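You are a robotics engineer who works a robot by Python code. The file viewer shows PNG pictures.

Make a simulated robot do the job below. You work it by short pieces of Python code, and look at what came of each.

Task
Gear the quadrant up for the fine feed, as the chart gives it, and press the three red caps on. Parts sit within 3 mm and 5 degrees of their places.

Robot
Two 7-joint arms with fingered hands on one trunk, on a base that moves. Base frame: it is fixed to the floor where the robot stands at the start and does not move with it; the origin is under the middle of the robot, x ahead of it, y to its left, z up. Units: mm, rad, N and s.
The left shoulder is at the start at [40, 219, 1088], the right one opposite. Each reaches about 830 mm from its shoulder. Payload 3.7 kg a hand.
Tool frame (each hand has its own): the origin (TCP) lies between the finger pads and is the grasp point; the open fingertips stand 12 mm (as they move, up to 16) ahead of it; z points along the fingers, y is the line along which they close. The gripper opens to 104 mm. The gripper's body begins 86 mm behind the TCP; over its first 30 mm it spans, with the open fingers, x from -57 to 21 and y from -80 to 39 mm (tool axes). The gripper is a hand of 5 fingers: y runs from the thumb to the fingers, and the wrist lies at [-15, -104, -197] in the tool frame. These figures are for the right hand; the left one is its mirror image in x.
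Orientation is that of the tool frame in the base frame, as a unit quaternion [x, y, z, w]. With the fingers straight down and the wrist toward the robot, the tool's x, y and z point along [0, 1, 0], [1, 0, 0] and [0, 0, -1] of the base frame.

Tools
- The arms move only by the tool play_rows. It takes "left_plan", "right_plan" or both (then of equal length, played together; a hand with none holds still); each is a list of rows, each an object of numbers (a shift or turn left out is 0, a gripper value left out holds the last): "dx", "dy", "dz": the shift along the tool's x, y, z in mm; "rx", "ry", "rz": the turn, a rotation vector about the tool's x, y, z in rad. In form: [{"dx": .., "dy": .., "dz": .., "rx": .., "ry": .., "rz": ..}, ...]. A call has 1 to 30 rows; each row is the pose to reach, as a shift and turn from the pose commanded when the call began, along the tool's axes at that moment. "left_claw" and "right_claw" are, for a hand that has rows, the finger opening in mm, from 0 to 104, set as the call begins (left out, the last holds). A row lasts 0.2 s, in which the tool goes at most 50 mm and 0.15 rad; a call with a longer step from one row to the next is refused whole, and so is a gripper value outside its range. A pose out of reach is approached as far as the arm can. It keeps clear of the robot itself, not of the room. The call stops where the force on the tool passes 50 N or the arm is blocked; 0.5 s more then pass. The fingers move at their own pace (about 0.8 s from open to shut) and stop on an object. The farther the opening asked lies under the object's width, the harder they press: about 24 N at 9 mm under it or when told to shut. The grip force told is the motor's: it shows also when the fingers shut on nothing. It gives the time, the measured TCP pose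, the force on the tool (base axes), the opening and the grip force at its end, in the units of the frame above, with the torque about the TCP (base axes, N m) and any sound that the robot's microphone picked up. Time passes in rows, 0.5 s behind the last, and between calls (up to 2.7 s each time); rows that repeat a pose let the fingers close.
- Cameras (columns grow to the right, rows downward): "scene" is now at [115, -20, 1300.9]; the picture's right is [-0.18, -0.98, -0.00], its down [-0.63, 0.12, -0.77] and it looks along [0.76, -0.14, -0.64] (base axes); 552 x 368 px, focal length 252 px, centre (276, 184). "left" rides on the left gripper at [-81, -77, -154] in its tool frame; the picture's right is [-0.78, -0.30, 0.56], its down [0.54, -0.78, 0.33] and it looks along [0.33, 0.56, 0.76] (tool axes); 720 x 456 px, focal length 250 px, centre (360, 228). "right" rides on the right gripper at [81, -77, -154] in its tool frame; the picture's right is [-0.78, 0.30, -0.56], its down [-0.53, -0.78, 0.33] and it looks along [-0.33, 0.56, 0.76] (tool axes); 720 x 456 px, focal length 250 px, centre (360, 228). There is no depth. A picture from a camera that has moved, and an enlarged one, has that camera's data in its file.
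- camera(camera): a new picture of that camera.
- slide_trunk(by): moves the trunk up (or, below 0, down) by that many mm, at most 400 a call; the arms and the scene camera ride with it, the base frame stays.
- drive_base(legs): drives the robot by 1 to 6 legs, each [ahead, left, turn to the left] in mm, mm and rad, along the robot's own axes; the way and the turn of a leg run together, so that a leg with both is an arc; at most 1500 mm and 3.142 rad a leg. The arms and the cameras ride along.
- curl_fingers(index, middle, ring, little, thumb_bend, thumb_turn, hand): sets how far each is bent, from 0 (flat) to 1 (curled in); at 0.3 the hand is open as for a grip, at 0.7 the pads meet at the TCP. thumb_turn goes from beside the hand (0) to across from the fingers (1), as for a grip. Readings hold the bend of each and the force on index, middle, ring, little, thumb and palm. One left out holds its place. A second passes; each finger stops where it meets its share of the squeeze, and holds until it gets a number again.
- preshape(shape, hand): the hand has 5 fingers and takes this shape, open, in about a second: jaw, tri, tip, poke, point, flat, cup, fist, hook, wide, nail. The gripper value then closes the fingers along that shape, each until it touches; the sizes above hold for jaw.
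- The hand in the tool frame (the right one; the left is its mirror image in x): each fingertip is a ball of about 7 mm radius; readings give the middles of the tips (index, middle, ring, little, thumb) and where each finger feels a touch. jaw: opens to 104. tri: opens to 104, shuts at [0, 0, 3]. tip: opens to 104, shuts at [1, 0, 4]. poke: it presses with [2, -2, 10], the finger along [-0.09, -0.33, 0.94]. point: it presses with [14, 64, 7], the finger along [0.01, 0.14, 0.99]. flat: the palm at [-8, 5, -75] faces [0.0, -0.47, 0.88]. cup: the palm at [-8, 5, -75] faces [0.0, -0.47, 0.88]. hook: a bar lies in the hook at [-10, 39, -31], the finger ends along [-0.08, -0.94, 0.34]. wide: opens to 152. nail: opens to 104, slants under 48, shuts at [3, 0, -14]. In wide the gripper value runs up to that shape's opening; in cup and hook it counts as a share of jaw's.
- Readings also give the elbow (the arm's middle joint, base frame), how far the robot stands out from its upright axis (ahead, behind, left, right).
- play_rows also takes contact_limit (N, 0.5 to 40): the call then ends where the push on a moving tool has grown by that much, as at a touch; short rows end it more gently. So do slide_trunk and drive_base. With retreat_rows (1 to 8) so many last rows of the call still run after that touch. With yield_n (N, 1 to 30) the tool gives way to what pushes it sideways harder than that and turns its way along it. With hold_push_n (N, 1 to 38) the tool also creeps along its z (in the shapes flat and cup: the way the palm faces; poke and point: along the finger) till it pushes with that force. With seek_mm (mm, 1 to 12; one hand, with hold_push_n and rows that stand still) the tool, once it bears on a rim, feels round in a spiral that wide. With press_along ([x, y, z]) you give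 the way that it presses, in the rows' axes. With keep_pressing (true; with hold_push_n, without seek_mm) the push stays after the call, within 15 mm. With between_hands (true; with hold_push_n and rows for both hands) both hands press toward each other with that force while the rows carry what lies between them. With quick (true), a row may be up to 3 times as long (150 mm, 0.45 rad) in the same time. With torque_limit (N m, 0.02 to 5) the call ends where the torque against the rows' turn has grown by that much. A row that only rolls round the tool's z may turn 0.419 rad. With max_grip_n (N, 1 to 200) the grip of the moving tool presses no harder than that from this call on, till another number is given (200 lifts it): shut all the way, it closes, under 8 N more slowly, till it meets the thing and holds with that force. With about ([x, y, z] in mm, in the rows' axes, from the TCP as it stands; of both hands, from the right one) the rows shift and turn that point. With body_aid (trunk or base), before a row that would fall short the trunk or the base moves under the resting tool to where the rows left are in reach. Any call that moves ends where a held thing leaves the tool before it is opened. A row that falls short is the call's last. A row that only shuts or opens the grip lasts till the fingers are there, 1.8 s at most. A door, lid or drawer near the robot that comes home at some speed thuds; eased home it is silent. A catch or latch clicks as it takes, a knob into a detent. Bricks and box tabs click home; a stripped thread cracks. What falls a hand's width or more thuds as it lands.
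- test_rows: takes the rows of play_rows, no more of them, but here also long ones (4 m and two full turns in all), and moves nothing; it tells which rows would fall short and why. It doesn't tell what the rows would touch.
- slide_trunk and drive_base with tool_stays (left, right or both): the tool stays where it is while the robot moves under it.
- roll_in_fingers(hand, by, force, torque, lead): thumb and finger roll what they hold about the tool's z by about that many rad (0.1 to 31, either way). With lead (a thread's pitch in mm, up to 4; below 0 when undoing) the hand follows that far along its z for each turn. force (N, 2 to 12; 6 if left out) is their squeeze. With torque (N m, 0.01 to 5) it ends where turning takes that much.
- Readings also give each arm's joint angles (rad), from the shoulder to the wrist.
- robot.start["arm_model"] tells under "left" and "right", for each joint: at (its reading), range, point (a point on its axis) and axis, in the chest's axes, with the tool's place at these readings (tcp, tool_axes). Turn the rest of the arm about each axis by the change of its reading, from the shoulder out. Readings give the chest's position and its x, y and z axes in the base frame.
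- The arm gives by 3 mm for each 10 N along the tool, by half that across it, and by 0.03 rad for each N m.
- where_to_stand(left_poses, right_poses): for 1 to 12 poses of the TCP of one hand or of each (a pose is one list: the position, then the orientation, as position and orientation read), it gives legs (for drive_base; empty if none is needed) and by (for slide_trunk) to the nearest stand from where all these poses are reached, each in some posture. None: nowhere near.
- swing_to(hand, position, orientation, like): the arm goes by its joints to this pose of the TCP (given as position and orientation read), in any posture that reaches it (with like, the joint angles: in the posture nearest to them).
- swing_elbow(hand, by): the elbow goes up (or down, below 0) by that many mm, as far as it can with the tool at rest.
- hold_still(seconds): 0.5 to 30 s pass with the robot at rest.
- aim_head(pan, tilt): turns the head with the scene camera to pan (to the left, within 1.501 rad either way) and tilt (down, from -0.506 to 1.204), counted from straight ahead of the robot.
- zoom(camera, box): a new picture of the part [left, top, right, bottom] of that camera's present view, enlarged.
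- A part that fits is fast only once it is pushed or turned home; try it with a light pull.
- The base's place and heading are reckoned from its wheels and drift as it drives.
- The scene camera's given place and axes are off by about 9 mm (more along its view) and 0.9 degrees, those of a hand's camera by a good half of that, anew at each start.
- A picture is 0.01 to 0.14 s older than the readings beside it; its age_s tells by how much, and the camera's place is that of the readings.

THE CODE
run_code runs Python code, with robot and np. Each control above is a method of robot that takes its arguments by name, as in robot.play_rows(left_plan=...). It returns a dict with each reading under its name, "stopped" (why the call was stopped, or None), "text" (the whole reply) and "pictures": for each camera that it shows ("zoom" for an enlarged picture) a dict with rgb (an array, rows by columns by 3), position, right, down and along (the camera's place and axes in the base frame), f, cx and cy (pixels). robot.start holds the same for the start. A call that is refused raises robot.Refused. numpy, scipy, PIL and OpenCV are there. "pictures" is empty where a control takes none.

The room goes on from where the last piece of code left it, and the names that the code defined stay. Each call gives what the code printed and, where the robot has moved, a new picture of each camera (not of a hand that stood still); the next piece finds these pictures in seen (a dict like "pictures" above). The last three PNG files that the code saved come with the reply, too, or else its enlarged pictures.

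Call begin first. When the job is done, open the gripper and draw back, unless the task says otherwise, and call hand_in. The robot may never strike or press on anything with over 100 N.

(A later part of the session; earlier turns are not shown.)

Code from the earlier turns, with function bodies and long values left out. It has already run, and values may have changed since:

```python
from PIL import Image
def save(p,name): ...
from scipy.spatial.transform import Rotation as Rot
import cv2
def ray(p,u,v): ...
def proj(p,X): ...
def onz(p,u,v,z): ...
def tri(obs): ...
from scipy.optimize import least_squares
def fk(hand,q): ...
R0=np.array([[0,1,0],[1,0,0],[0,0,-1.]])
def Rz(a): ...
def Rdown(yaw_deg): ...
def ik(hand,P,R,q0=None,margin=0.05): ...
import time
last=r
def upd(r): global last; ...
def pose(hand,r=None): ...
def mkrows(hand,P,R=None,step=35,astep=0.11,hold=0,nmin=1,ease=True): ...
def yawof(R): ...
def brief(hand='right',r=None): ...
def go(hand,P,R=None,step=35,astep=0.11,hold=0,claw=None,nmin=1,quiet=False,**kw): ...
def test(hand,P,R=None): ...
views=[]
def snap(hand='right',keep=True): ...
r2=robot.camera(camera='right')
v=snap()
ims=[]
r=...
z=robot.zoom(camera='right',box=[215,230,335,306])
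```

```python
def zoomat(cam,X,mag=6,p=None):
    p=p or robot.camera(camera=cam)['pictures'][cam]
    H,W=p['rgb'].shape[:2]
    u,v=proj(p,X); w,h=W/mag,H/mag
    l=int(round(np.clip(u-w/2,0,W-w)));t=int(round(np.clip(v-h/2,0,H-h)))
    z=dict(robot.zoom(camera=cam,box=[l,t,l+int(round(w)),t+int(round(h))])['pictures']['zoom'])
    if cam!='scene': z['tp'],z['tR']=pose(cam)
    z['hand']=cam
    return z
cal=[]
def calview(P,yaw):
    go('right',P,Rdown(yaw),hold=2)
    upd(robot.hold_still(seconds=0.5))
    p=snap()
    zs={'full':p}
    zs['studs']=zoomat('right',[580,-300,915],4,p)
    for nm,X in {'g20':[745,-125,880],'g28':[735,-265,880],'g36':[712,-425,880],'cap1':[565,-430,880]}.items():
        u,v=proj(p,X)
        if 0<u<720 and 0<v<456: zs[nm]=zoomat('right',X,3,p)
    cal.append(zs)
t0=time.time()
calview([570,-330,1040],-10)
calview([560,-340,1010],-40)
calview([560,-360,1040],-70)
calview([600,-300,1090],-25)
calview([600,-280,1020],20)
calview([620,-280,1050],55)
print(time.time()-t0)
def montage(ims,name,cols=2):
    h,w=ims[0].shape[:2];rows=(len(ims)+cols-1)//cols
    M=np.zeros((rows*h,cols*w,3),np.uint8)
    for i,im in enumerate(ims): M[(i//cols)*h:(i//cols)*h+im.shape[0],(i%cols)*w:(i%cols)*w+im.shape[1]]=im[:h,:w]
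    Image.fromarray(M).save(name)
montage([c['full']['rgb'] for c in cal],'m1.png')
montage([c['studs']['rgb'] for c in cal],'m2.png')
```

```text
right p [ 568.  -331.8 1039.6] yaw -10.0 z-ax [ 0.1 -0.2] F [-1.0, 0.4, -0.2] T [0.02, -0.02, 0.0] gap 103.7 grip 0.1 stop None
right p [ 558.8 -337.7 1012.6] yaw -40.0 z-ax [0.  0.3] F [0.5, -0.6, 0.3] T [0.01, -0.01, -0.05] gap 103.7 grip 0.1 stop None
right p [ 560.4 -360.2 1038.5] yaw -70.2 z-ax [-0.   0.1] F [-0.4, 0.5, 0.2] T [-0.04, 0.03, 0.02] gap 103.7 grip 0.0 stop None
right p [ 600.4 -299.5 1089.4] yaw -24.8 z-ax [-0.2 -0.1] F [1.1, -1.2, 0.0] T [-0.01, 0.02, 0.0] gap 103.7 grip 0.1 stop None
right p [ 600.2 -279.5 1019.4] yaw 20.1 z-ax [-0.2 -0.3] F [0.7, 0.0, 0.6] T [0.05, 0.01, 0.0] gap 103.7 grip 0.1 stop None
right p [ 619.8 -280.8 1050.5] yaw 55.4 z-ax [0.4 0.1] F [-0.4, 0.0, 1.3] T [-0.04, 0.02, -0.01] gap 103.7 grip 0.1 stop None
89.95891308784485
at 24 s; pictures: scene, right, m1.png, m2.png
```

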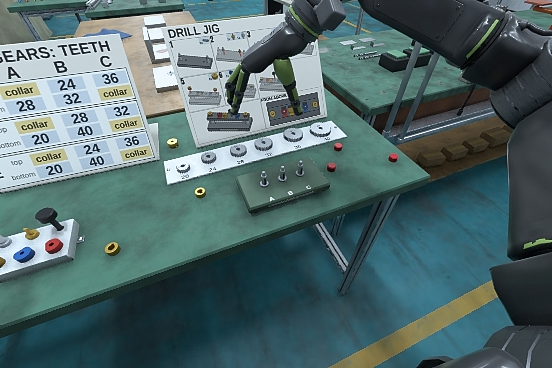

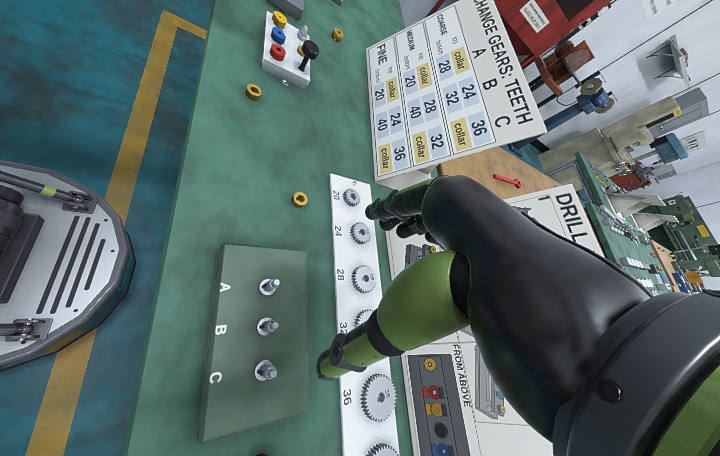

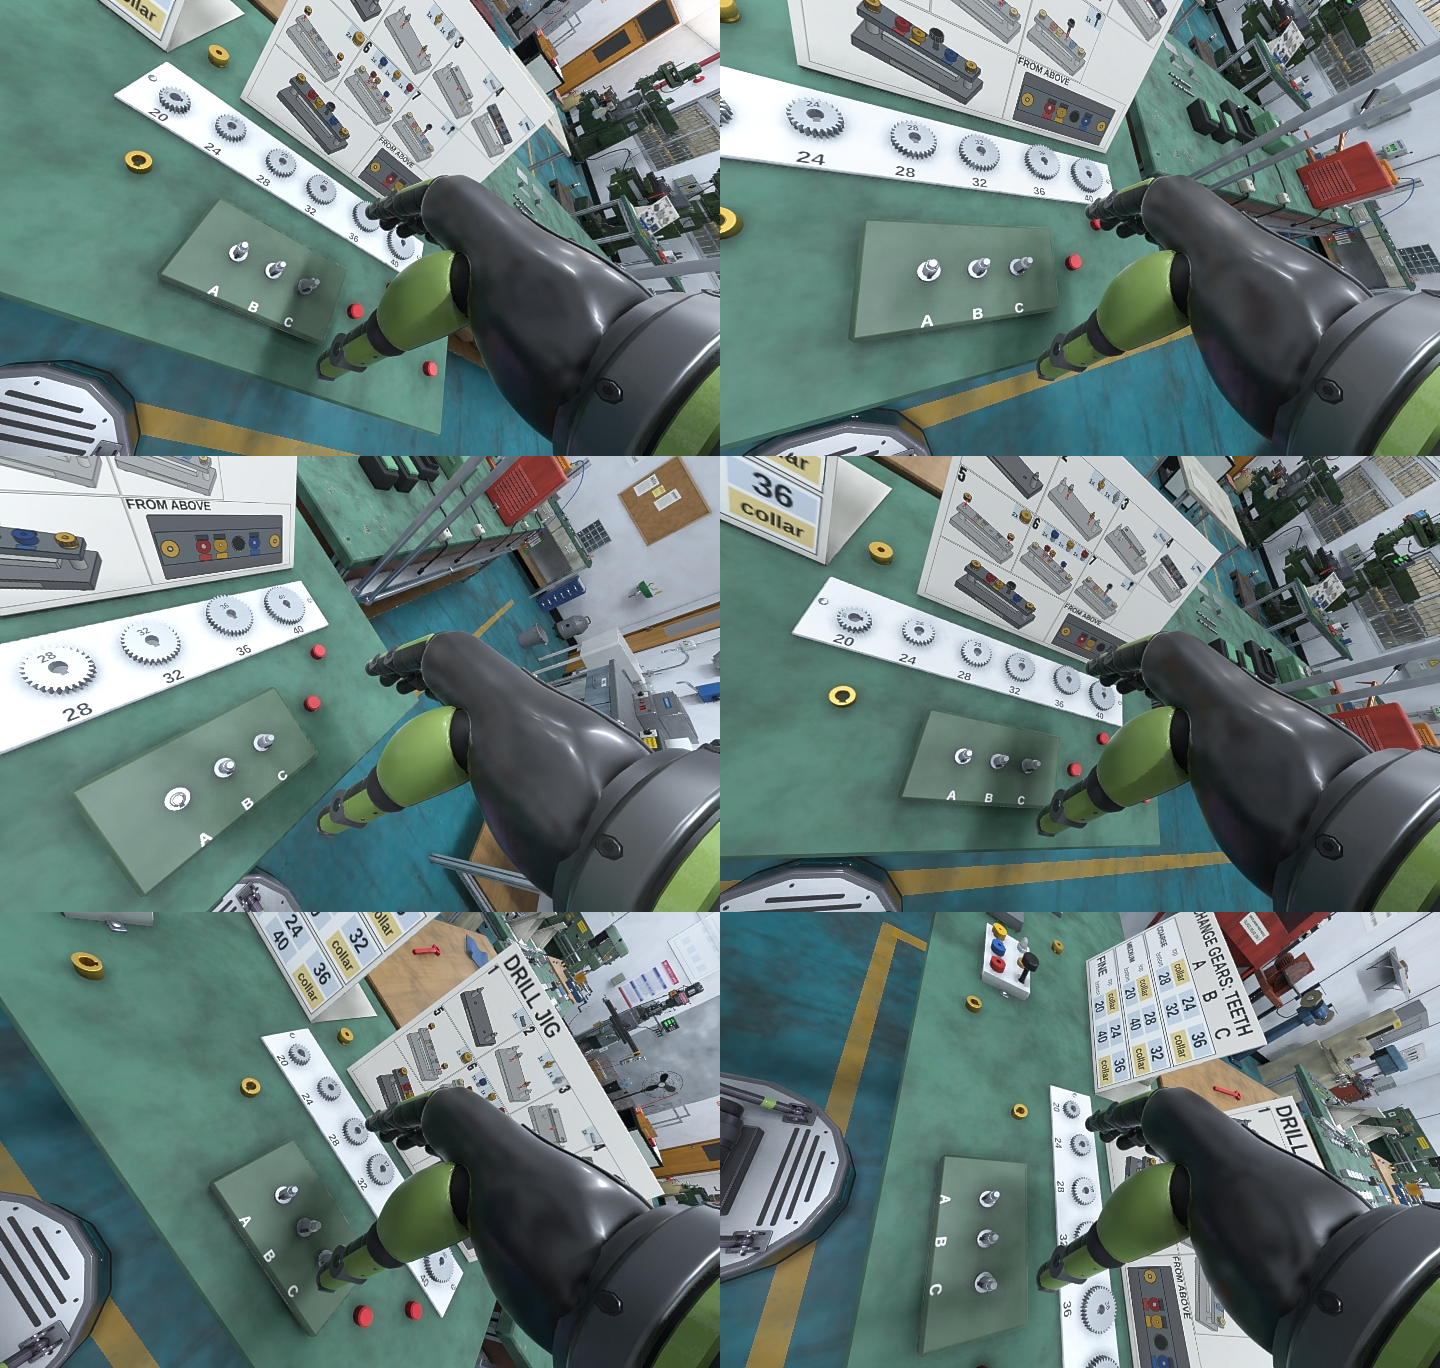

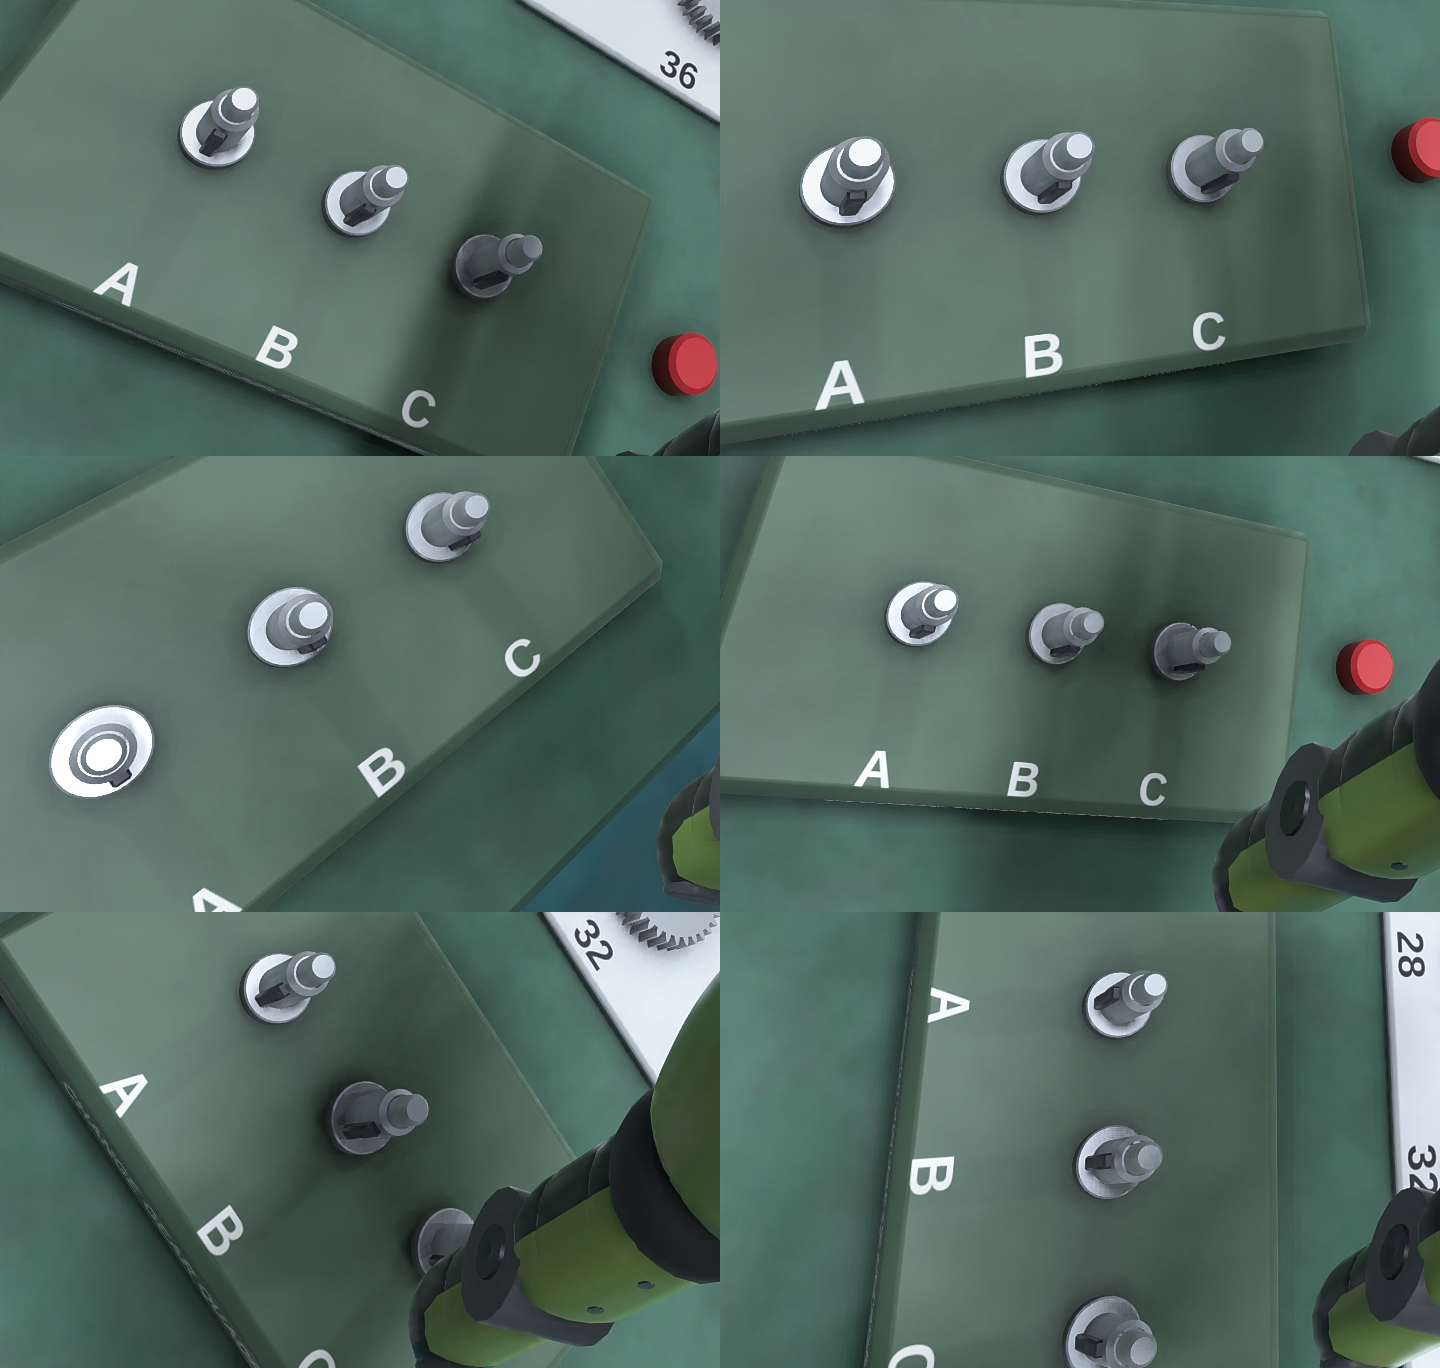

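```python
def camR(p):
    M=np.stack([p['right'],p['down'],p['along']],1); U,_,Vt=np.linalg.svd(M); return U@Vt
def corr(p,x,dv=None):
    # x: shift (cam axes, mm) and turn (cam axes, rad)
    R=camR(p);q=dict(p)
    pos=np.array(p['position'])+R@x[:3]; R2=R@Rot.from_rotvec(x[3:6]).as_matrix()
    if dv is not None:
        pos=pos+dv[:3]; R2=Rot.from_rotvec(dv[3:6]).as_matrix()@R2
    q['position']=pos;q['right'],q['down'],q['along']=R2.T
    return q
def rays(p,uv):
    uv=np.atleast_2d(uv)
    d=np.array(p['along'])[None]+np.outer((uv[:,0]-p['cx'])/p['f'],p['right'])+np.outer((uv[:,1]-p['cy'])/p['f'],p['down'])
    return d/np.linalg.norm(d,axis=1,keepdims=True)
sift=cv2.SIFT_create(nfeatures=6000,contrastThreshold=0.02,enable_precise_upscale=True) if cv2.__version__>='4.8' else cv2.SIFT_create(6000)
print(cv2.__version__)
handmask=np.full((456,720),255,np.uint8)
cv2.fillPoly(handmask,[np.array([(355,205),(440,165),(490,175),(660,285),(720,280),(720,456),(540,456),(465,340),(400,365),(315,392),(308,350),(400,255),(360,230)])],0)
def feats(p,mask=None):
    g=cv2.cvtColor(p['rgb'],cv2.COLOR_RGB2GRAY)
    k,d=sift.detectAndCompute(g,mask)
    return np.array([a.pt for a in k])+0.5,d
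F=[feats(c['full'],handmask) for c in cal]
def epi(p,q,a,b):
    ra,rb=rays(p,a),rays(q,b);t=q['position']-p['position'];t=t/np.linalg.norm(t)
    na=np.cross(t,ra);nb=np.cross(t,rb)
    e=np.sum(na*rb,1)/np.sqrt(np.sum(na**2,1)+np.sum(nb**2,1))
    return e*250
bf=cv2.BFMatcher()
MT=[]
for i in range(len(cal)):
    for j in range(i+1,len(cal)):
        m=[a for a,b in bf.knnMatch(F[i][1],F[j][1],k=2) if a.distance<0.72*b.distance]
        if len(m)<5: continue
        a=F[i][0][[x.queryIdx for x in m]];b=F[j][0][[x.trainIdx for x in m]]
        e=epi(cal[i]['full'],cal[j]['full'],a,b);ok=np.abs(e)<5
        MT.append((i,j,a[ok],b[ok]));print(i,j,len(m),ok.sum(),np.median(e[ok]).round(2),np.std(e[ok]).round(2))
tops={0:{'A':(244,98),'B':(396,177),'C':(531,246)},1:{'A':(145,152),'B':(359,145),'C':(532,139)},2:{'A':(104,298),'B':(313,158),'C':(476,49)},3:{'A':(225,144),'B':(373,165),'C':(500,185)},4:{'A':(323,54),'B':(415,196)},5:{'A':(435,73),'B':(429,247),'C':(422,437)}}
for s in 'ABC': print(s,*tri([(cal[i]['studs'],*tops[i][s]) for i in tops if s in tops[i]]))
def resid(x,free):
    dv=x[15:].reshape(-1,6) if free else [None]*len(cal)
    P=[corr(c['full'],x[:6],d) for c,d in zip(cal,dv)]
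    out=[epi(P[i],P[j],a,b)/0.3 for i,j,a,b in MT]
    for i in tops:
        z=corr(cal[i]['studs'],x[:6],dv[i])
        for s,uv in tops[i].items():
            k='ABC'.index(s);out.append((proj(z,x[6+3*k:9+3*k])-np.array(uv)-0.5)/0.6)
    out.append(x[:3]/5)
    if free: out.append((dv/np.array([.3,.3,.3,.001,.001,.001])).ravel())
    return np.concatenate(out)
x0=np.r_[np.zeros(6),585,-260,930,578,-303,930,570,-346,930]
s=least_squares(resid,x0,args=(False,),loss='soft_l1',x_scale=np.r_[1,1,1,.003,.003,.003,np.ones(9)])
print(s.x, np.median(np.abs(s.fun)), s.fun[-37:-3]*0.6)
s2=least_squares(resid,np.r_[s.x,np.zeros(6*len(cal))],args=(True,),loss='soft_l1',x_scale=np.r_[1,1,1,.003,.003,.003,np.ones(9),np.tile([1,1,1,.003,.003,.003],len(cal))])
print(s2.x[:15], np.median(np.abs(s2.fun)));print(s2.x[15:].reshape(-1,6)*[1,1,1,1000,1000,1000])
```

```text
4.12.0
0 1 123 94 -0.36 0.97
0 2 40 29 1.41 1.18
0 3 331 269 0.01 0.63
0 4 138 100 0.24 0.79
0 5 46 24 0.07 1.09
1 2 120 102 0.54 0.81
1 3 140 114 -0.01 0.95
1 4 36 16 1.18 0.58
1 5 32 16 -0.64 1.76
2 3 51 29 1.12 0.84
2 4 34 7 1.98 0.6
2 5 31 7 0.17 0.99
3 4 114 70 0.43 0.41
3 5 41 18 0.1 1.18
4 5 98 79 -0.29 0.55
A [ 606.373 -259.944  907.1  ] [0.5, 1.6, 2.9, 0.7, 1.6, 1.4]
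B [ 600.012 -306.922  905.252] [0.4, 1.5, 2.7, 0.3, 1.3, 1.4]
C [ 593.304 -352.899  905.804] [0.5, 1.5, 1.8, 0.6, 1.1]
[   0.439   -1.271    0.645    0.002    0.004   -0.003  606.739 -260.681  913.146  600.485 -306.811  911.776  593.364 -351.133  915.179] 0.8486468264701769 [-2.747 -1.207 -1.745 -0.661 -0.831 -1.151  0.395  4.072 -0.178  4.172 -0.842  4.845  1.892 -6.018  0.646 -5.456  0.461 -0.498 -2.286  0.333 -2.027  1.53
  0.309  2.135  0.021 -1.257  1.142 -0.027  0.687 -0.001  0.506  0.13   2.143  0.249]
[  -0.073   -1.17     1.288    0.002    0.006   -0.003  606.4   -261.024  915.213  600.178 -306.541  914.273  593.663 -351.317  915.542] 0.4447617549943476
[[-0.354  0.157  0.375  1.772 -2.945  0.517]
 [-0.255  0.13   0.262 -1.209  1.176 -0.43 ]
 [ 0.445 -1.087 -0.792  0.56  -0.019 -1.185]
 [-0.126  0.181 -0.482 -0.107  0.404 -0.555]
 [ 0.516 -0.757 -0.225  1.111 -0.807  0.959]
 [ 0.031  0.18   0.868 -1.671  0.156  0.578]]
at 24 s; pictures: none, as the robot has not moved
```

```python
from scipy.ndimage import map_coordinates, gaussian_filter
XM={'right':s2.x[:6].copy(),'left':np.zeros(6),'scene':np.zeros(6)}
DV=s2.x[15:].reshape(-1,6).copy()
def C(p,dv=None): return corr(p,XM[p.get('hand','right')],dv)
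def sm(p):
    if '_sm' not in p: p['_sm']=np.stack([gaussian_filter(p['rgb'][...,k].astype(np.float32),0.8) for k in range(3)])
    return p['_sm']
def findedges(p,uv,nrm,rng,prior=1.0,sign=None):
    im=sm(p);ts=np.arange(-rng-1,rng+1.01,0.5)
    X=uv[:,None,0]+ts[None]*nrm[:,None,0]-0.5;Y=uv[:,None,1]+ts[None]*nrm[:,None,1]-0.5
    pr=np.stack([map_coordinates(im[k],[Y,X],order=1,mode='nearest') for k in range(3)],-1)
    d=(pr[:,2:]-pr[:,:-2]);g=np.linalg.norm(d,axis=-1);tt=ts[1:-1]
    if sign is not None: g=g*(np.sign(d.sum(-1))==sign)
    w=np.exp(-0.5*(tt/(rng*prior))**2)
    k=np.argmax((np.sqrt(g)*w)[:,1:-1],1)+1;i=np.arange(len(k))
    for _ in range(3):
        k=np.clip(k+np.where(g[i,k+1]>g[i,k],1,np.where(g[i,k-1]>g[i,k],-1,0)),1,len(tt)-2)
    a,b,c=g[i,k-1],g[i,k],g[i,k+1]
    off=tt[k]+0.5*np.clip(0.5*(a-c)/np.minimum(a-2*b+c,-1e-6),-1,1)
    H,W=im.shape[1:]
    ok=(b>4)&(b>=a)&(b>=c)&(uv[:,0]>3)&(uv[:,0]<W-3)&(uv[:,1]>3)&(uv[:,1]<H-3)
    return uv+off[:,None]*nrm,ok,b
def circ(c,r,n=48,a0=0,a1=2*np.pi):
    a=np.linspace(a0,a1,n,endpoint=False)
    return np.asarray(c)+r*np.stack([np.cos(a),np.sin(a),0*a],1),np.stack([-np.sin(a),np.cos(a),0*a],1)
def fitedges(pics,model,x0,rngs=(8,5,3,2),prior=None,x_scale=1.0,fs=0.7):
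    # model(x,i) -> (camera, pts, tangents, visible)
    x=np.array(x0,float)
    for rng in rngs:
        obs=[]
        for i,p in enumerate(pics):
            cam,P,T,vis=model(x,i)
            uv=proj(cam,P);t=proj(cam,P+0.05*T)-uv;t/=np.linalg.norm(t,axis=1,keepdims=True)+1e-12
            n=np.stack([t[:,1],-t[:,0]],1)
            e,ok,g=findedges(p,uv,n,rng);ok&=vis
            obs.append((e,n,ok))
        def f(x):
            out=[]
            for i,(e,n,ok) in enumerate(obs):
                cam,P,T,_=model(x,i)
                out.append(np.sum((proj(cam,P)-e)*n,1)[ok])
            if prior: out.append(prior(x))
            return np.concatenate(out)
        s=least_squares(f,x,loss='cauchy',f_scale=max(fs,rng/4),x_scale=x_scale,max_nfev=30);x=s.x
    ne=sum(o[2].sum() for o in obs)
    return x,float(np.median(np.abs(s.fun[:ne]))),int(ne),s
def overlay(p,cam,P,vis=None,col=(255,0,255),img=None,up=1):
    im=(cv2.resize(p['rgb'],None,fx=up,fy=up,interpolation=cv2.INTER_CUBIC) if img is None else img).copy()
    uv=proj(cam,P)*up-0.5
    for k,(u,v) in enumerate(uv):
        if (vis is None or vis[k]) and abs(u)<5000 and abs(v)<5000: cv2.circle(im,(int(u*16),int(v*16)),12,col,-1,cv2.LINE_AA,4)
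    return im
def ortho(p,cam,c,half,res=10):
    # top view, image up = +x, image left = +y
    n=int(2*half*res);g=(np.arange(n)+0.5)/res-half
    X=np.stack(np.broadcast_arrays(c[0]-g[:,None],c[1]-g[None,:],c[2]),-1)
    uv=proj(cam,X.reshape(-1,3)).reshape(n,n,2)-0.5
    return cv2.remap(p['rgb'],uv[...,0].astype(np.float32),uv[...,1].astype(np.float32),cv2.INTER_CUBIC)
wash={0:{'A':(217,133),'B':(357,203),'C':(485,265)},1:{'A':(128,184),'B':(323,176),'C':(483,168)},2:{'A':(102,296),'B':(290,170),'C':(441,70)},3:{'A':(199,157),'B':(340,176),'C':(461,194)},4:{'A':(277,76),'B':(364,205)},5:{'A':(398,92),'B':(395,249),'C':(388,427)}}
for s_ in 'ABC':
    print(s_,*tri([(C(cal[i]['studs'],DV[i]),*tops[i][s_]) for i in tops if s_ in tops[i]]),*tri([(C(cal[i]['studs'],DV[i]),*wash[i][s_]) for i in tops if s_ in tops[i]]))
o=ortho(cal[2]['studs'],C(cal[2]['studs'],DV[2]),[606.4,-261,905],15,25)
Image.fromarray(o).save('m1.png')
```

```text
A [ 606.536 -260.918  914.932] [0.3, 0.2, 0.1, 0.1, 0.1, 0.3] [ 606.549 -260.789  878.601] [0.2, 0.3, 0.1, 0.1, 0.1, 0.4]
B [ 600.417 -306.556  913.583] [0.3, 0.4, 0.3, 0.2, 0.4, 0.3] [ 600.162 -306.165  879.884] [0.6, 0.2, 0.1, 0.5, 0.2, 0.5]
C [ 593.824 -351.336  914.939] [0.4, 0.8, 0.4, 0.5, 0.5] [ 593.848 -351.601  880.033] [0.4, 0.2, 0.2, 0.1, 0.7]
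at 24 s; pictures: m1.png
```

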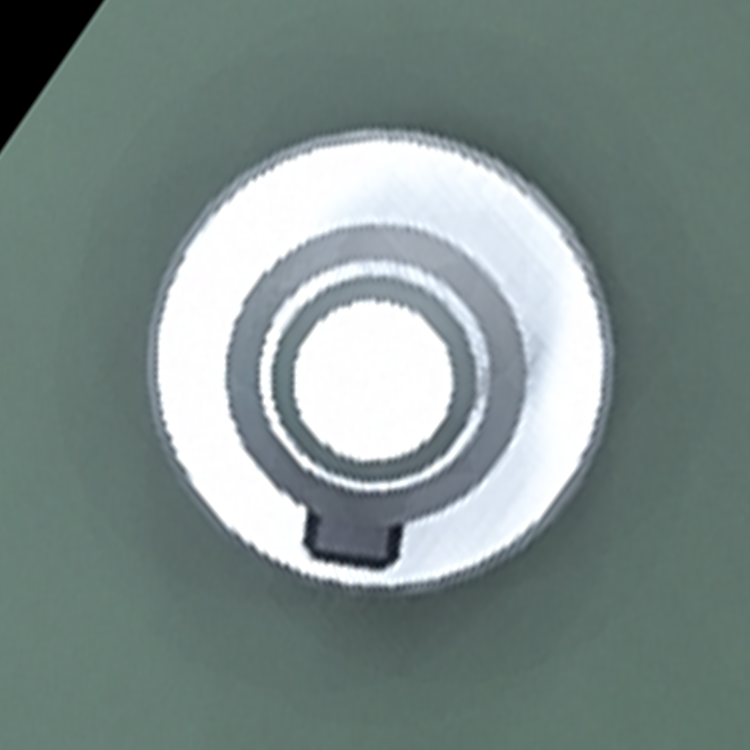

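```python
def hidden_by_cyl(P,cam,c,r,z0,z1):
    o=cam['position'];d=o-P
    t0=np.clip((z0-P[:,2])/d[:,2],0,1);t1=np.clip((z1-P[:,2])/d[:,2],0,1)
    a=P[:,:2]-np.asarray(c)[:2];dd=d[:,:2]
    t=np.clip(-np.sum(a*dd,1)/np.sum(dd*dd,1),t0,t1)
    return (np.linalg.norm(a+t[:,None]*dd,axis=1)<r)&(t1>t0+1e-6)
def sil(cam,c,r,z0,z1,n=6):
    d=cam['position'][:2]-np.asarray(c)[:2];L=np.linalg.norm(d);a=np.arctan2(d[1],d[0]);b=np.arccos(min(1,r/L))
    P=np.array([[c[0]+r*np.cos(a+s*b),c[1]+r*np.sin(a+s*b),z] for s in (-1,1) for z in np.linspace(z0,z1,n)])
    return P,np.tile([0,0,1.],(len(P),1)),np.full(len(P),L>40)
def studpos(q,k):
    a=q[3];return np.array([q[0],q[1],q[2]])+(k-1)*q[4]*np.array([np.sin(a),-np.cos(a),0])
def studmodel(cam,q,g,ks=(0,1,2),washer=True,body=True):
    # q: xB,yB,ztop,angle,spacing ; g: rtop, hw, rw, rpin, rbody
    Ps,Ts,Vs=[],[],[]
    for k in ks:
        c=studpos(q,k)
        P,T=circ(c,g[0],32);Ps.append(P);Ts.append(T);Vs.append(np.ones(len(P),bool))
        P,T,V=sil(cam,c,g[3],c[2]-6,c[2]-3,3);Ps.append(P);Ts.append(T);Vs.append(V)
        if washer:
            P,T=circ(c-[0,0,g[1]],g[2],48);Ps.append(P);Ts.append(T)
            kc=c+5.5*np.array([-np.cos(q[3]),-np.sin(q[3]),0])
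            Vs.append(~hidden_by_cyl(P,cam,c,6.8,c[2]-g[1],c[2])&~hidden_by_cyl(P,cam,kc,4,c[2]-g[1],c[2]-12))
        if body:
            P,T,V=sil(cam,c,g[4],c[2]-g[1]+2,c[2]-13,8);Ps.append(P);Ts.append(T)
            dk=(P[:,:2]-c[:2])@np.array([-np.cos(q[3]),-np.sin(q[3])])
            Vs.append(V&(dk<2))
    return np.concatenate(Ps),np.concatenate(Ts),np.concatenate(Vs)
pics=[c['studs'] for c in cal]
def model(x,i):
    cam=C(pics[i],DV[i]+np.r_[x[10+3*i:13+3*i],0,0,0])
    return (cam,*studmodel(cam,x[:5],x[5:10],ks=(0,1) if i==4 else (0,1,2)))
x0=np.r_[600.3,-306.3,914.6,-0.14,45.7,3.1,35,10,4,6,np.zeros(18)]
x,med,n,s=fitedges(pics,model,x0,rngs=(5,3,2,2),prior=lambda x:x[10:]/0.3,x_scale=np.r_[1,1,1,.02,np.ones(24)])
print(x[:10],med,n);print(x[10:].reshape(-1,3))
Q=x[:5].copy();G=x[5:10].copy();DV[:,:3]+=x[10:].reshape(-1,3);x[10:]=0
ims=[]
for i in (0,1,3,5):
    cam,P,T,V=model(x,i);ims.append(overlay(pics[i],cam,P,V))
montage(ims,'m1.png')
```

```text
[ 599.877 -306.223  915.322   -0.142   45.741    3.084   34.584    9.764    4.021    6.065] 0.25861598385054907 1322
[[-0.15  -0.042  0.083]
 [-0.012 -0.15  -1.109]
 [-0.008  0.077  0.108]
 [ 0.07  -0.001 -0.105]
 [ 0.054  0.102 -0.353]
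 [ 0.006 -0.009  0.063]]
at 24 s; pictures: m1.png
```

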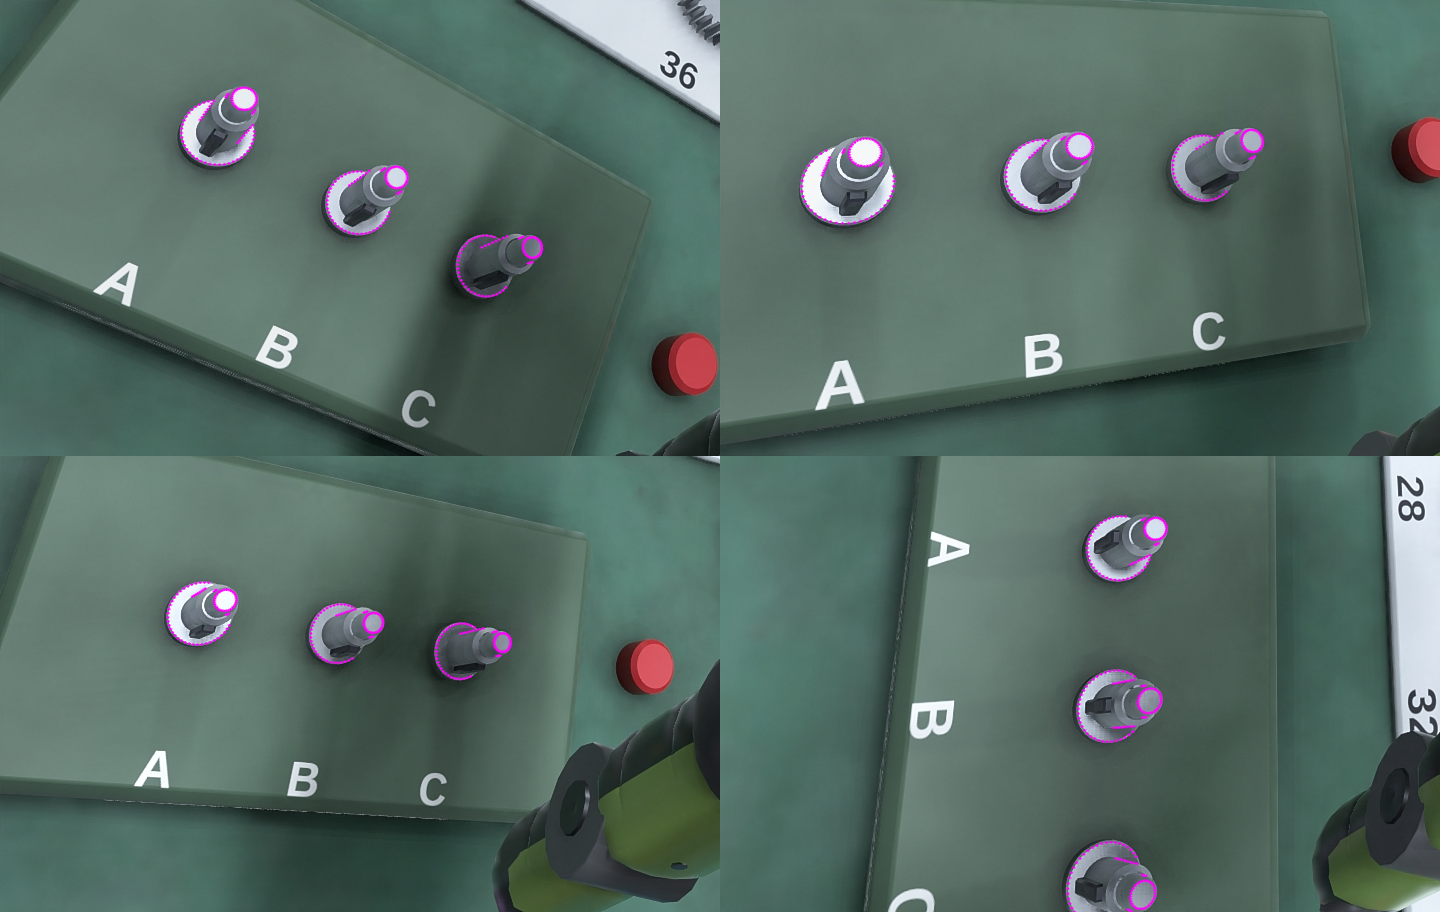

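```python
fp={'g20':{0:(175,98),3:(134,160),4:(300,142),5:(352,196)},
'g24':{0:(231,126),1:(96,113),3:(199,174),4:(329,176),5:(360,232)},
'g36':{1:(323,159),2:(231,157),3:(347,222),5:(380,398)},
'g40':{0:(404,243),1:(370,172),2:(286,147),3:(383,238),4:(442,351)},
'col1':{0:(138,159),3:(122,238),4:(251,174),5:(300,198)},
'col2':{4:(87,50),5:(254,91)},
'cap1':{0:(357,311),1:(355,262),2:(314,247),3:(355,314),4:(366,404)},
'cap2':{2:(319,195),3:(383,282),4:(416,397)},
'cap3':{0:(432,368),3:(424,343)},
'trayL':{0:(114,95),3:(72,177),4:(260,125),5:(331,174)},
}
L={}
for k,v in fp.items():
    X,e=tri([(C(cal[i]['full'],DV[i]),*uv) for i,uv in v.items()]);L[k]=X;print(k,X,e)
ims=[]
for nm,i,key in [('g20',0,'g20'),('g20',3,'g20'),('g24',1,'g28'),('g36',2,'g36'),('g40',2,'g36'),('col1',3,'full')]:
    p=cal[i][key];ims.append(ortho(p,C(p,DV[i]),L[nm],36,6))
montage(ims,'m1.png',3)
```

```text
g20 [ 781.066 -114.187  862.067] [0.6, 2.0, 1.3, 2.3]
g24 [ 782.398 -185.36   864.829] [0.8, 2.8, 1.4, 1.7, 3.2]
g36 [ 758.156 -440.725  859.587] [2.1, 2.1, 1.9, 1.5]
g40 [ 736.715 -527.976  863.689] [0.9, 3.1, 1.0, 2.9, 2.2]
col1 [ 677.151 -125.075  860.441] [0.6, 1.2, 0.7, 1.6]
col2 [622.546  76.015 855.494] [0.6, 0.6]
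cap1 [ 586.503 -444.16   867.052] [0.6, 0.2, 1.2, 1.4, 1.0]
cap2 [ 643.478 -511.664  867.689] [1.5, 1.1, 0.4]
cap3 [ 531.1   -572.753  895.892] [1.8, 1.8]
trayL [747.115 -65.511 853.355] [0.3, 0.8, 1.7, 1.1]
at 24 s; pictures: m1.png
```

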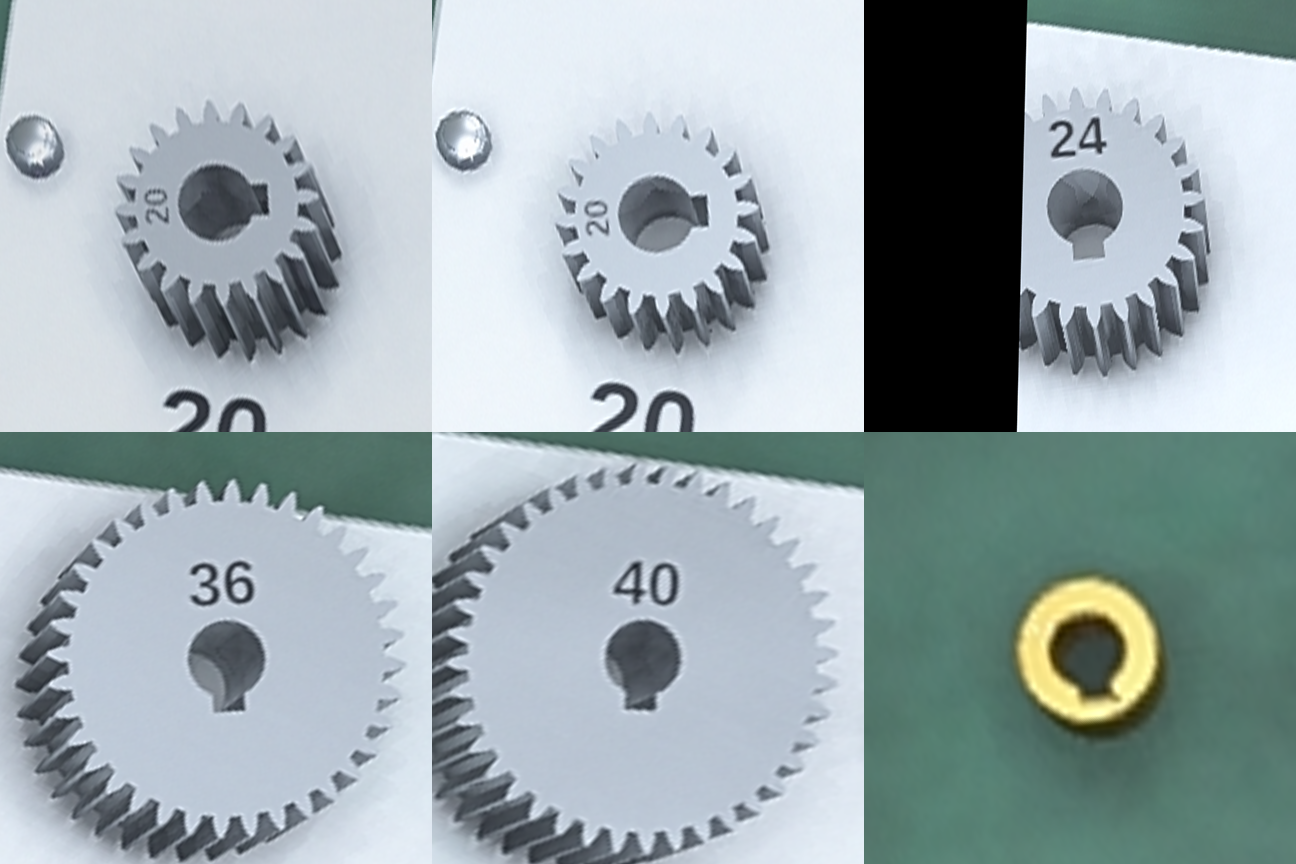

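```python
def orthoR(p,cam,c,half,res,ang):
    n=int(2*half*res);g=(np.arange(n)+0.5)/res-half
    X=np.stack(np.broadcast_arrays(-g[:,None],-g[None,:],0.),-1).reshape(-1,3)@Rz(ang).T+np.asarray(c)
    uv=proj(cam,X).reshape(n,n,2)-0.5
    return cv2.remap(p['rgb'],uv[...,0].astype(np.float32),uv[...,1].astype(np.float32),cv2.INTER_CUBIC)
def cross(im,res=None,rs=()):
    im=im.copy();n=im.shape[0]
    cv2.line(im,(n//2,0),(n//2,n),(255,0,255),1);cv2.line(im,(0,n//2),(n,n//2),(255,0,255),1)
    for r in rs: cv2.circle(im,(n//2,n//2),int(round(r*res)),(0,255,0),1,cv2.LINE_AA)
    return im
ims=[]
for i in (1,2,5):
    for k in range(3):
        c=studpos(Q,k);c[2]=902.5
        ims.append(cross(orthoR(pics[i],C(pics[i],DV[i]),c,12,18,Q[3]),18,[6,8]))
montage(ims,'m1.png',3)
```

```text
at 24 s; pictures: m1.png
```

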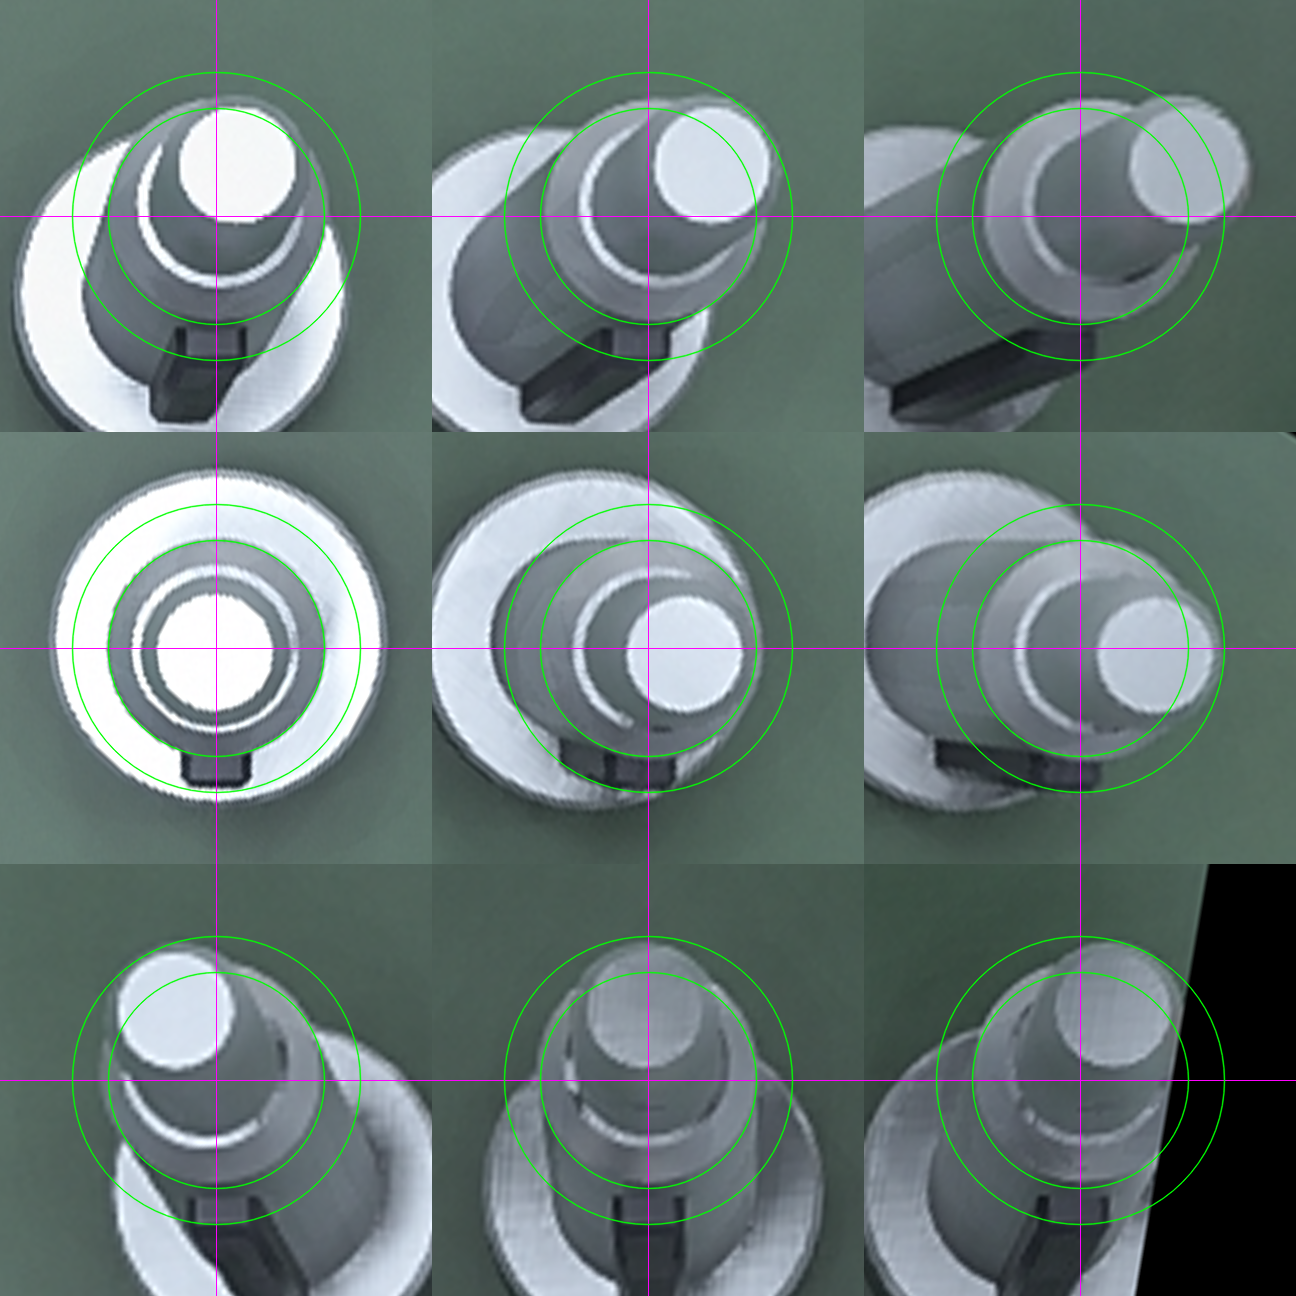

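```python
r=go('right',[620,-200,1030],Rdown(-8),hold=1)
ims=[]
for sh in ['tip','tri']:
    r=upd(robot.preshape(shape=sh,hand='right'));print(sh,r['right_finger_gap'],r['right_fingertips'])
    for g in [80,63,40,24,10]:
        r=upd(robot.play_rows(right_plan=[{}]*2,right_claw=g));print(g,r['right_finger_gap'],r['right_fingertips'])
        if g in(63,24): ims.append(robot.camera(camera='right')['pictures']['right']['rgb'])
montage(ims,'m1.png')
z=zoomat('scene',[620,-200,1050],3)
Image.fromarray(z['rgb']).save('m2.png')
```

```text
right p [ 620.3 -200.7 1030.5] yaw -8.2 z-ax [0.1 0.1] F [0.1, -0.3, -0.3] T [0.01, -0.01, -0.02] gap 103.7 grip 0.1 stop None
tip 99.0 [[-0.5, 58.2, 2.9], [-8.5, -3.6, -43.1], [-24.8, -7.3, -51.8], [-35.9, -9.4, -55.9], [-0.9, -58.2, 2.7]]
80 81.1 [[0.5, 46.5, 4.2], [-8.5, -3.6, -47.3], [-25.0, -8.4, -54.9], [-35.9, -7.9, -61.6], [0.1, -48.1, 3.5]]
63 64.2 [[0.0, 37.6, 3.3], [-9.3, -3.1, -46.8], [-25.4, -7.4, -55.2], [-36.6, -7.9, -61.5], [0.6, -38.6, 3.1]]
40 38.7 [[0.6, 26.8, 3.6], [-8.4, -3.7, -46.6], [-25.4, -7.4, -55.2], [-36.0, -7.8, -61.5], [0.2, -27.6, 3.1]]
24 23.4 [[0.0, 18.9, 4.1], [-8.4, -3.7, -46.6], [-24.9, -7.3, -55.4], [-37.3, -7.8, -61.3], [-0.1, -19.1, 2.8]]
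10 8.5 [[1.4, 12.7, 3.6], [-8.4, -3.7, -46.6], [-24.9, -7.3, -55.4], [-36.5, -7.5, -62.2], [0.1, -12.7, 2.9]]
tri 96.3 [[8.1, 57.7, 2.2], [-8.7, 52.2, 3.7], [-24.9, -7.3, -55.4], [-36.5, -7.5, -62.2], [0.4, -58.2, 1.8]]
80 79.4 [[7.7, 47.1, 4.0], [-9.1, 47.1, 4.6], [-24.8, -6.7, -54.7], [-37.1, -8.4, -62.5], [0.3, -48.2, 2.6]]
63 62.3 [[7.8, 39.2, 4.5], [-8.9, 38.1, 4.2], [-24.8, -6.7, -54.7], [-36.1, -8.4, -61.7], [0.0, -39.2, 2.5]]
40 38.2 [[9.3, 27.4, 3.6], [-9.7, 27.5, 3.8], [-24.8, -6.7, -54.7], [-36.1, -8.4, -61.7], [0.0, -27.6, 3.1]]
24 25.0 [[7.8, 19.6, 4.5], [-9.1, 18.8, 4.0], [-25.0, -6.4, -55.8], [-37.4, -8.5, -61.7], [-0.8, -17.7, 1.8]]
10 10.1 [[7.4, 10.2, 3.1], [-8.9, 9.7, 2.6], [-25.0, -6.3, -57.1], [-35.6, -8.0, -64.2], [0.5, -5.2, 0.8]]
at 42 s; pictures: scene, right, m1.png, m2.png
```

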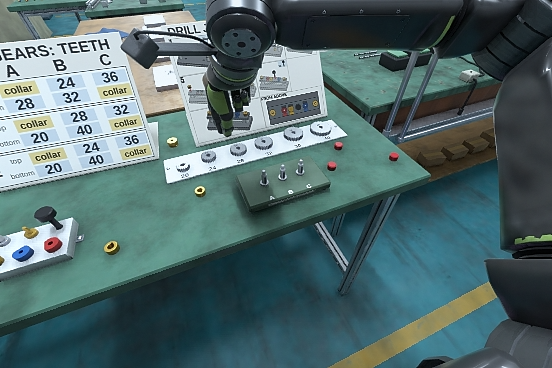

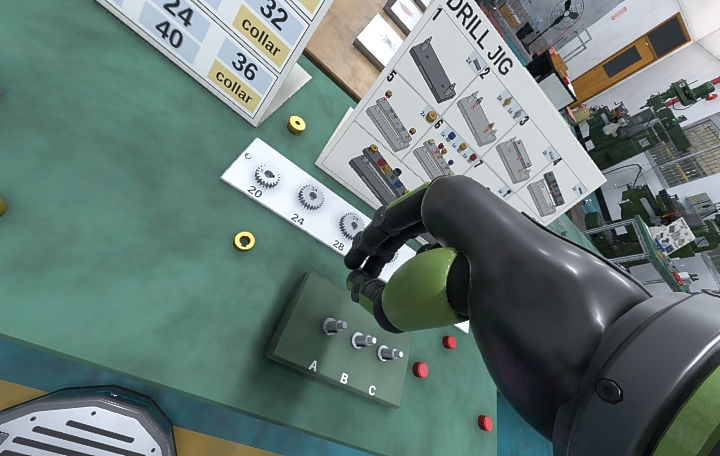

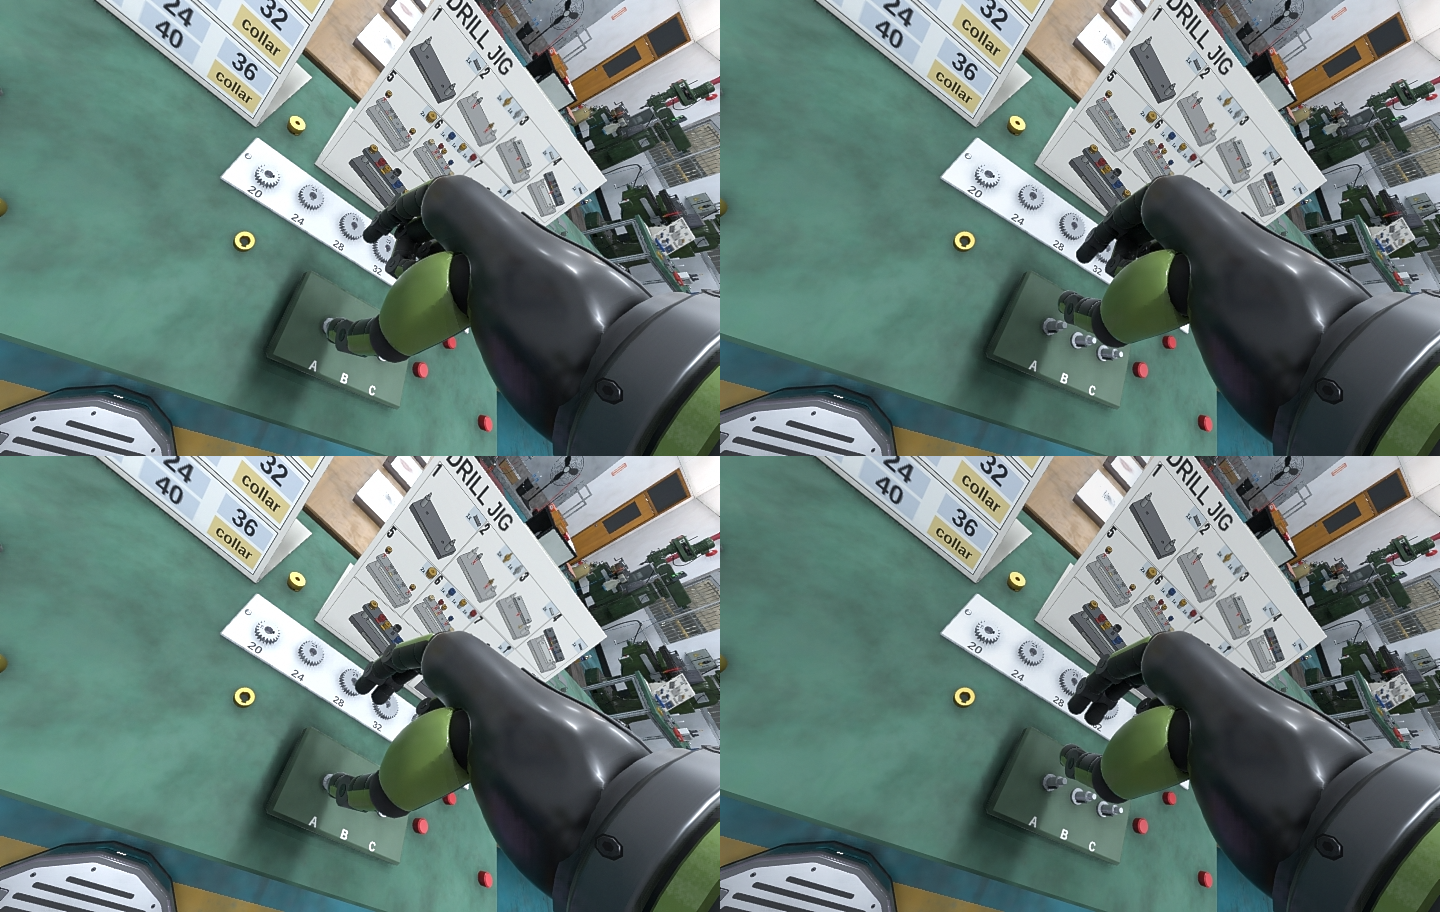

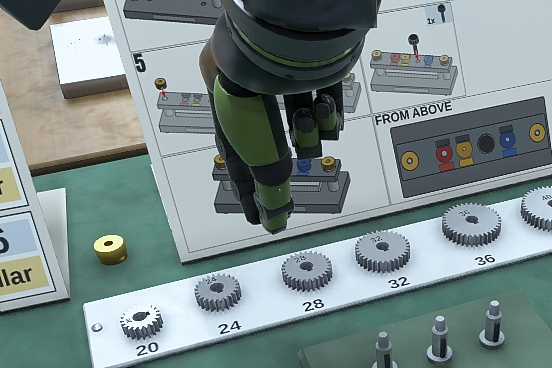

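```python
fp={'jigBL':{0:(241,99),3:(198,135),1:(77,65)},'jigBR':{1:(393,149),2:(293,111)},'jigTR':{3:(501,103),0:(554,108)},'jigTL':{4:(510,34),5:(573,184)},
'chartBR':{0:(166,52),3:(107,106),4:(311,108),5:(374,181)},'chartTR':{5:(546,132)}}
for k,v in fp.items():
    if len(v)>1:
        X,e=tri([(C(cal[i]['full'],DV[i]),*uv) for i,uv in v.items()]);L[k]=X;print(k,X,e)
a,b=L['jigBL'],L['jigBR'];t=(b-a)[:2]/np.linalg.norm((b-a)[:2]);nrm=np.array([-t[1],t[0]])
for k in ['g20','g24','g36','g40','jigTR','jigTL']: print(k,(L[k]-a)[:2]@nrm)
def reach(P,yaw,hand='right'):
    p0,r0=pose(hand);R=Rdown(yaw)
    d=r0.T@(np.asarray(P,float)-p0); rv=Rot.from_matrix(r0.T@R).as_rotvec()
    t=robot.test_rows(**{hand+'_plan':[dict(zip(['dx','dy','dz','rx','ry','rz'],map(float,np.r_[d,rv])))]})
    print(P,yaw,t['text'].split('\n')[0][:250])
for P,yaw in [([781,-114,864],50),([782,-185,864],0),([758,-441,864],-10),([737,-528,864],-10),([622,76,862],90),([622,76,862],120),([606,-261,886],-55),([594,-351,886],-8),([520,-600,862],-10)]:
    reach(P,yaw)
```

```text
jigBL [ 869.543 -171.799  835.856] [0.4, 2.1, 2.4]
jigBR [ 755.16  -539.084  919.263] [4.6, 4.6]
jigTR [ 871.974 -548.294 1137.403] [1.0, 1.0]
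jigTL [1032.155 -190.37  1113.108] [4.0, 4.0]
chartBR [851.36  -70.763 858.658] [2.1, 3.8, 2.1, 3.0]
g20 -101.60622433076882
g24 -79.1718778323242
g36 -26.385101611700932
g40 -20.912913041877587
jigTR 114.2694391667476
jigTL 160.77920656894196
[781, -114, 864] 50 every row is in reach
[782, -185, 864] 0 every row is in reach
[758, -441, 864] -10 every row is in reach
[737, -528, 864] -10 every row is in reach
[622, 76, 862] 90 every row is in reach
[622, 76, 862] 120 every row is in reach
[606, -261, 886] -55 every row is in reach
[594, -351, 886] -8 every row is in reach
[520, -600, 862] -10 every row is in reach
at 42 s; pictures: scene
```

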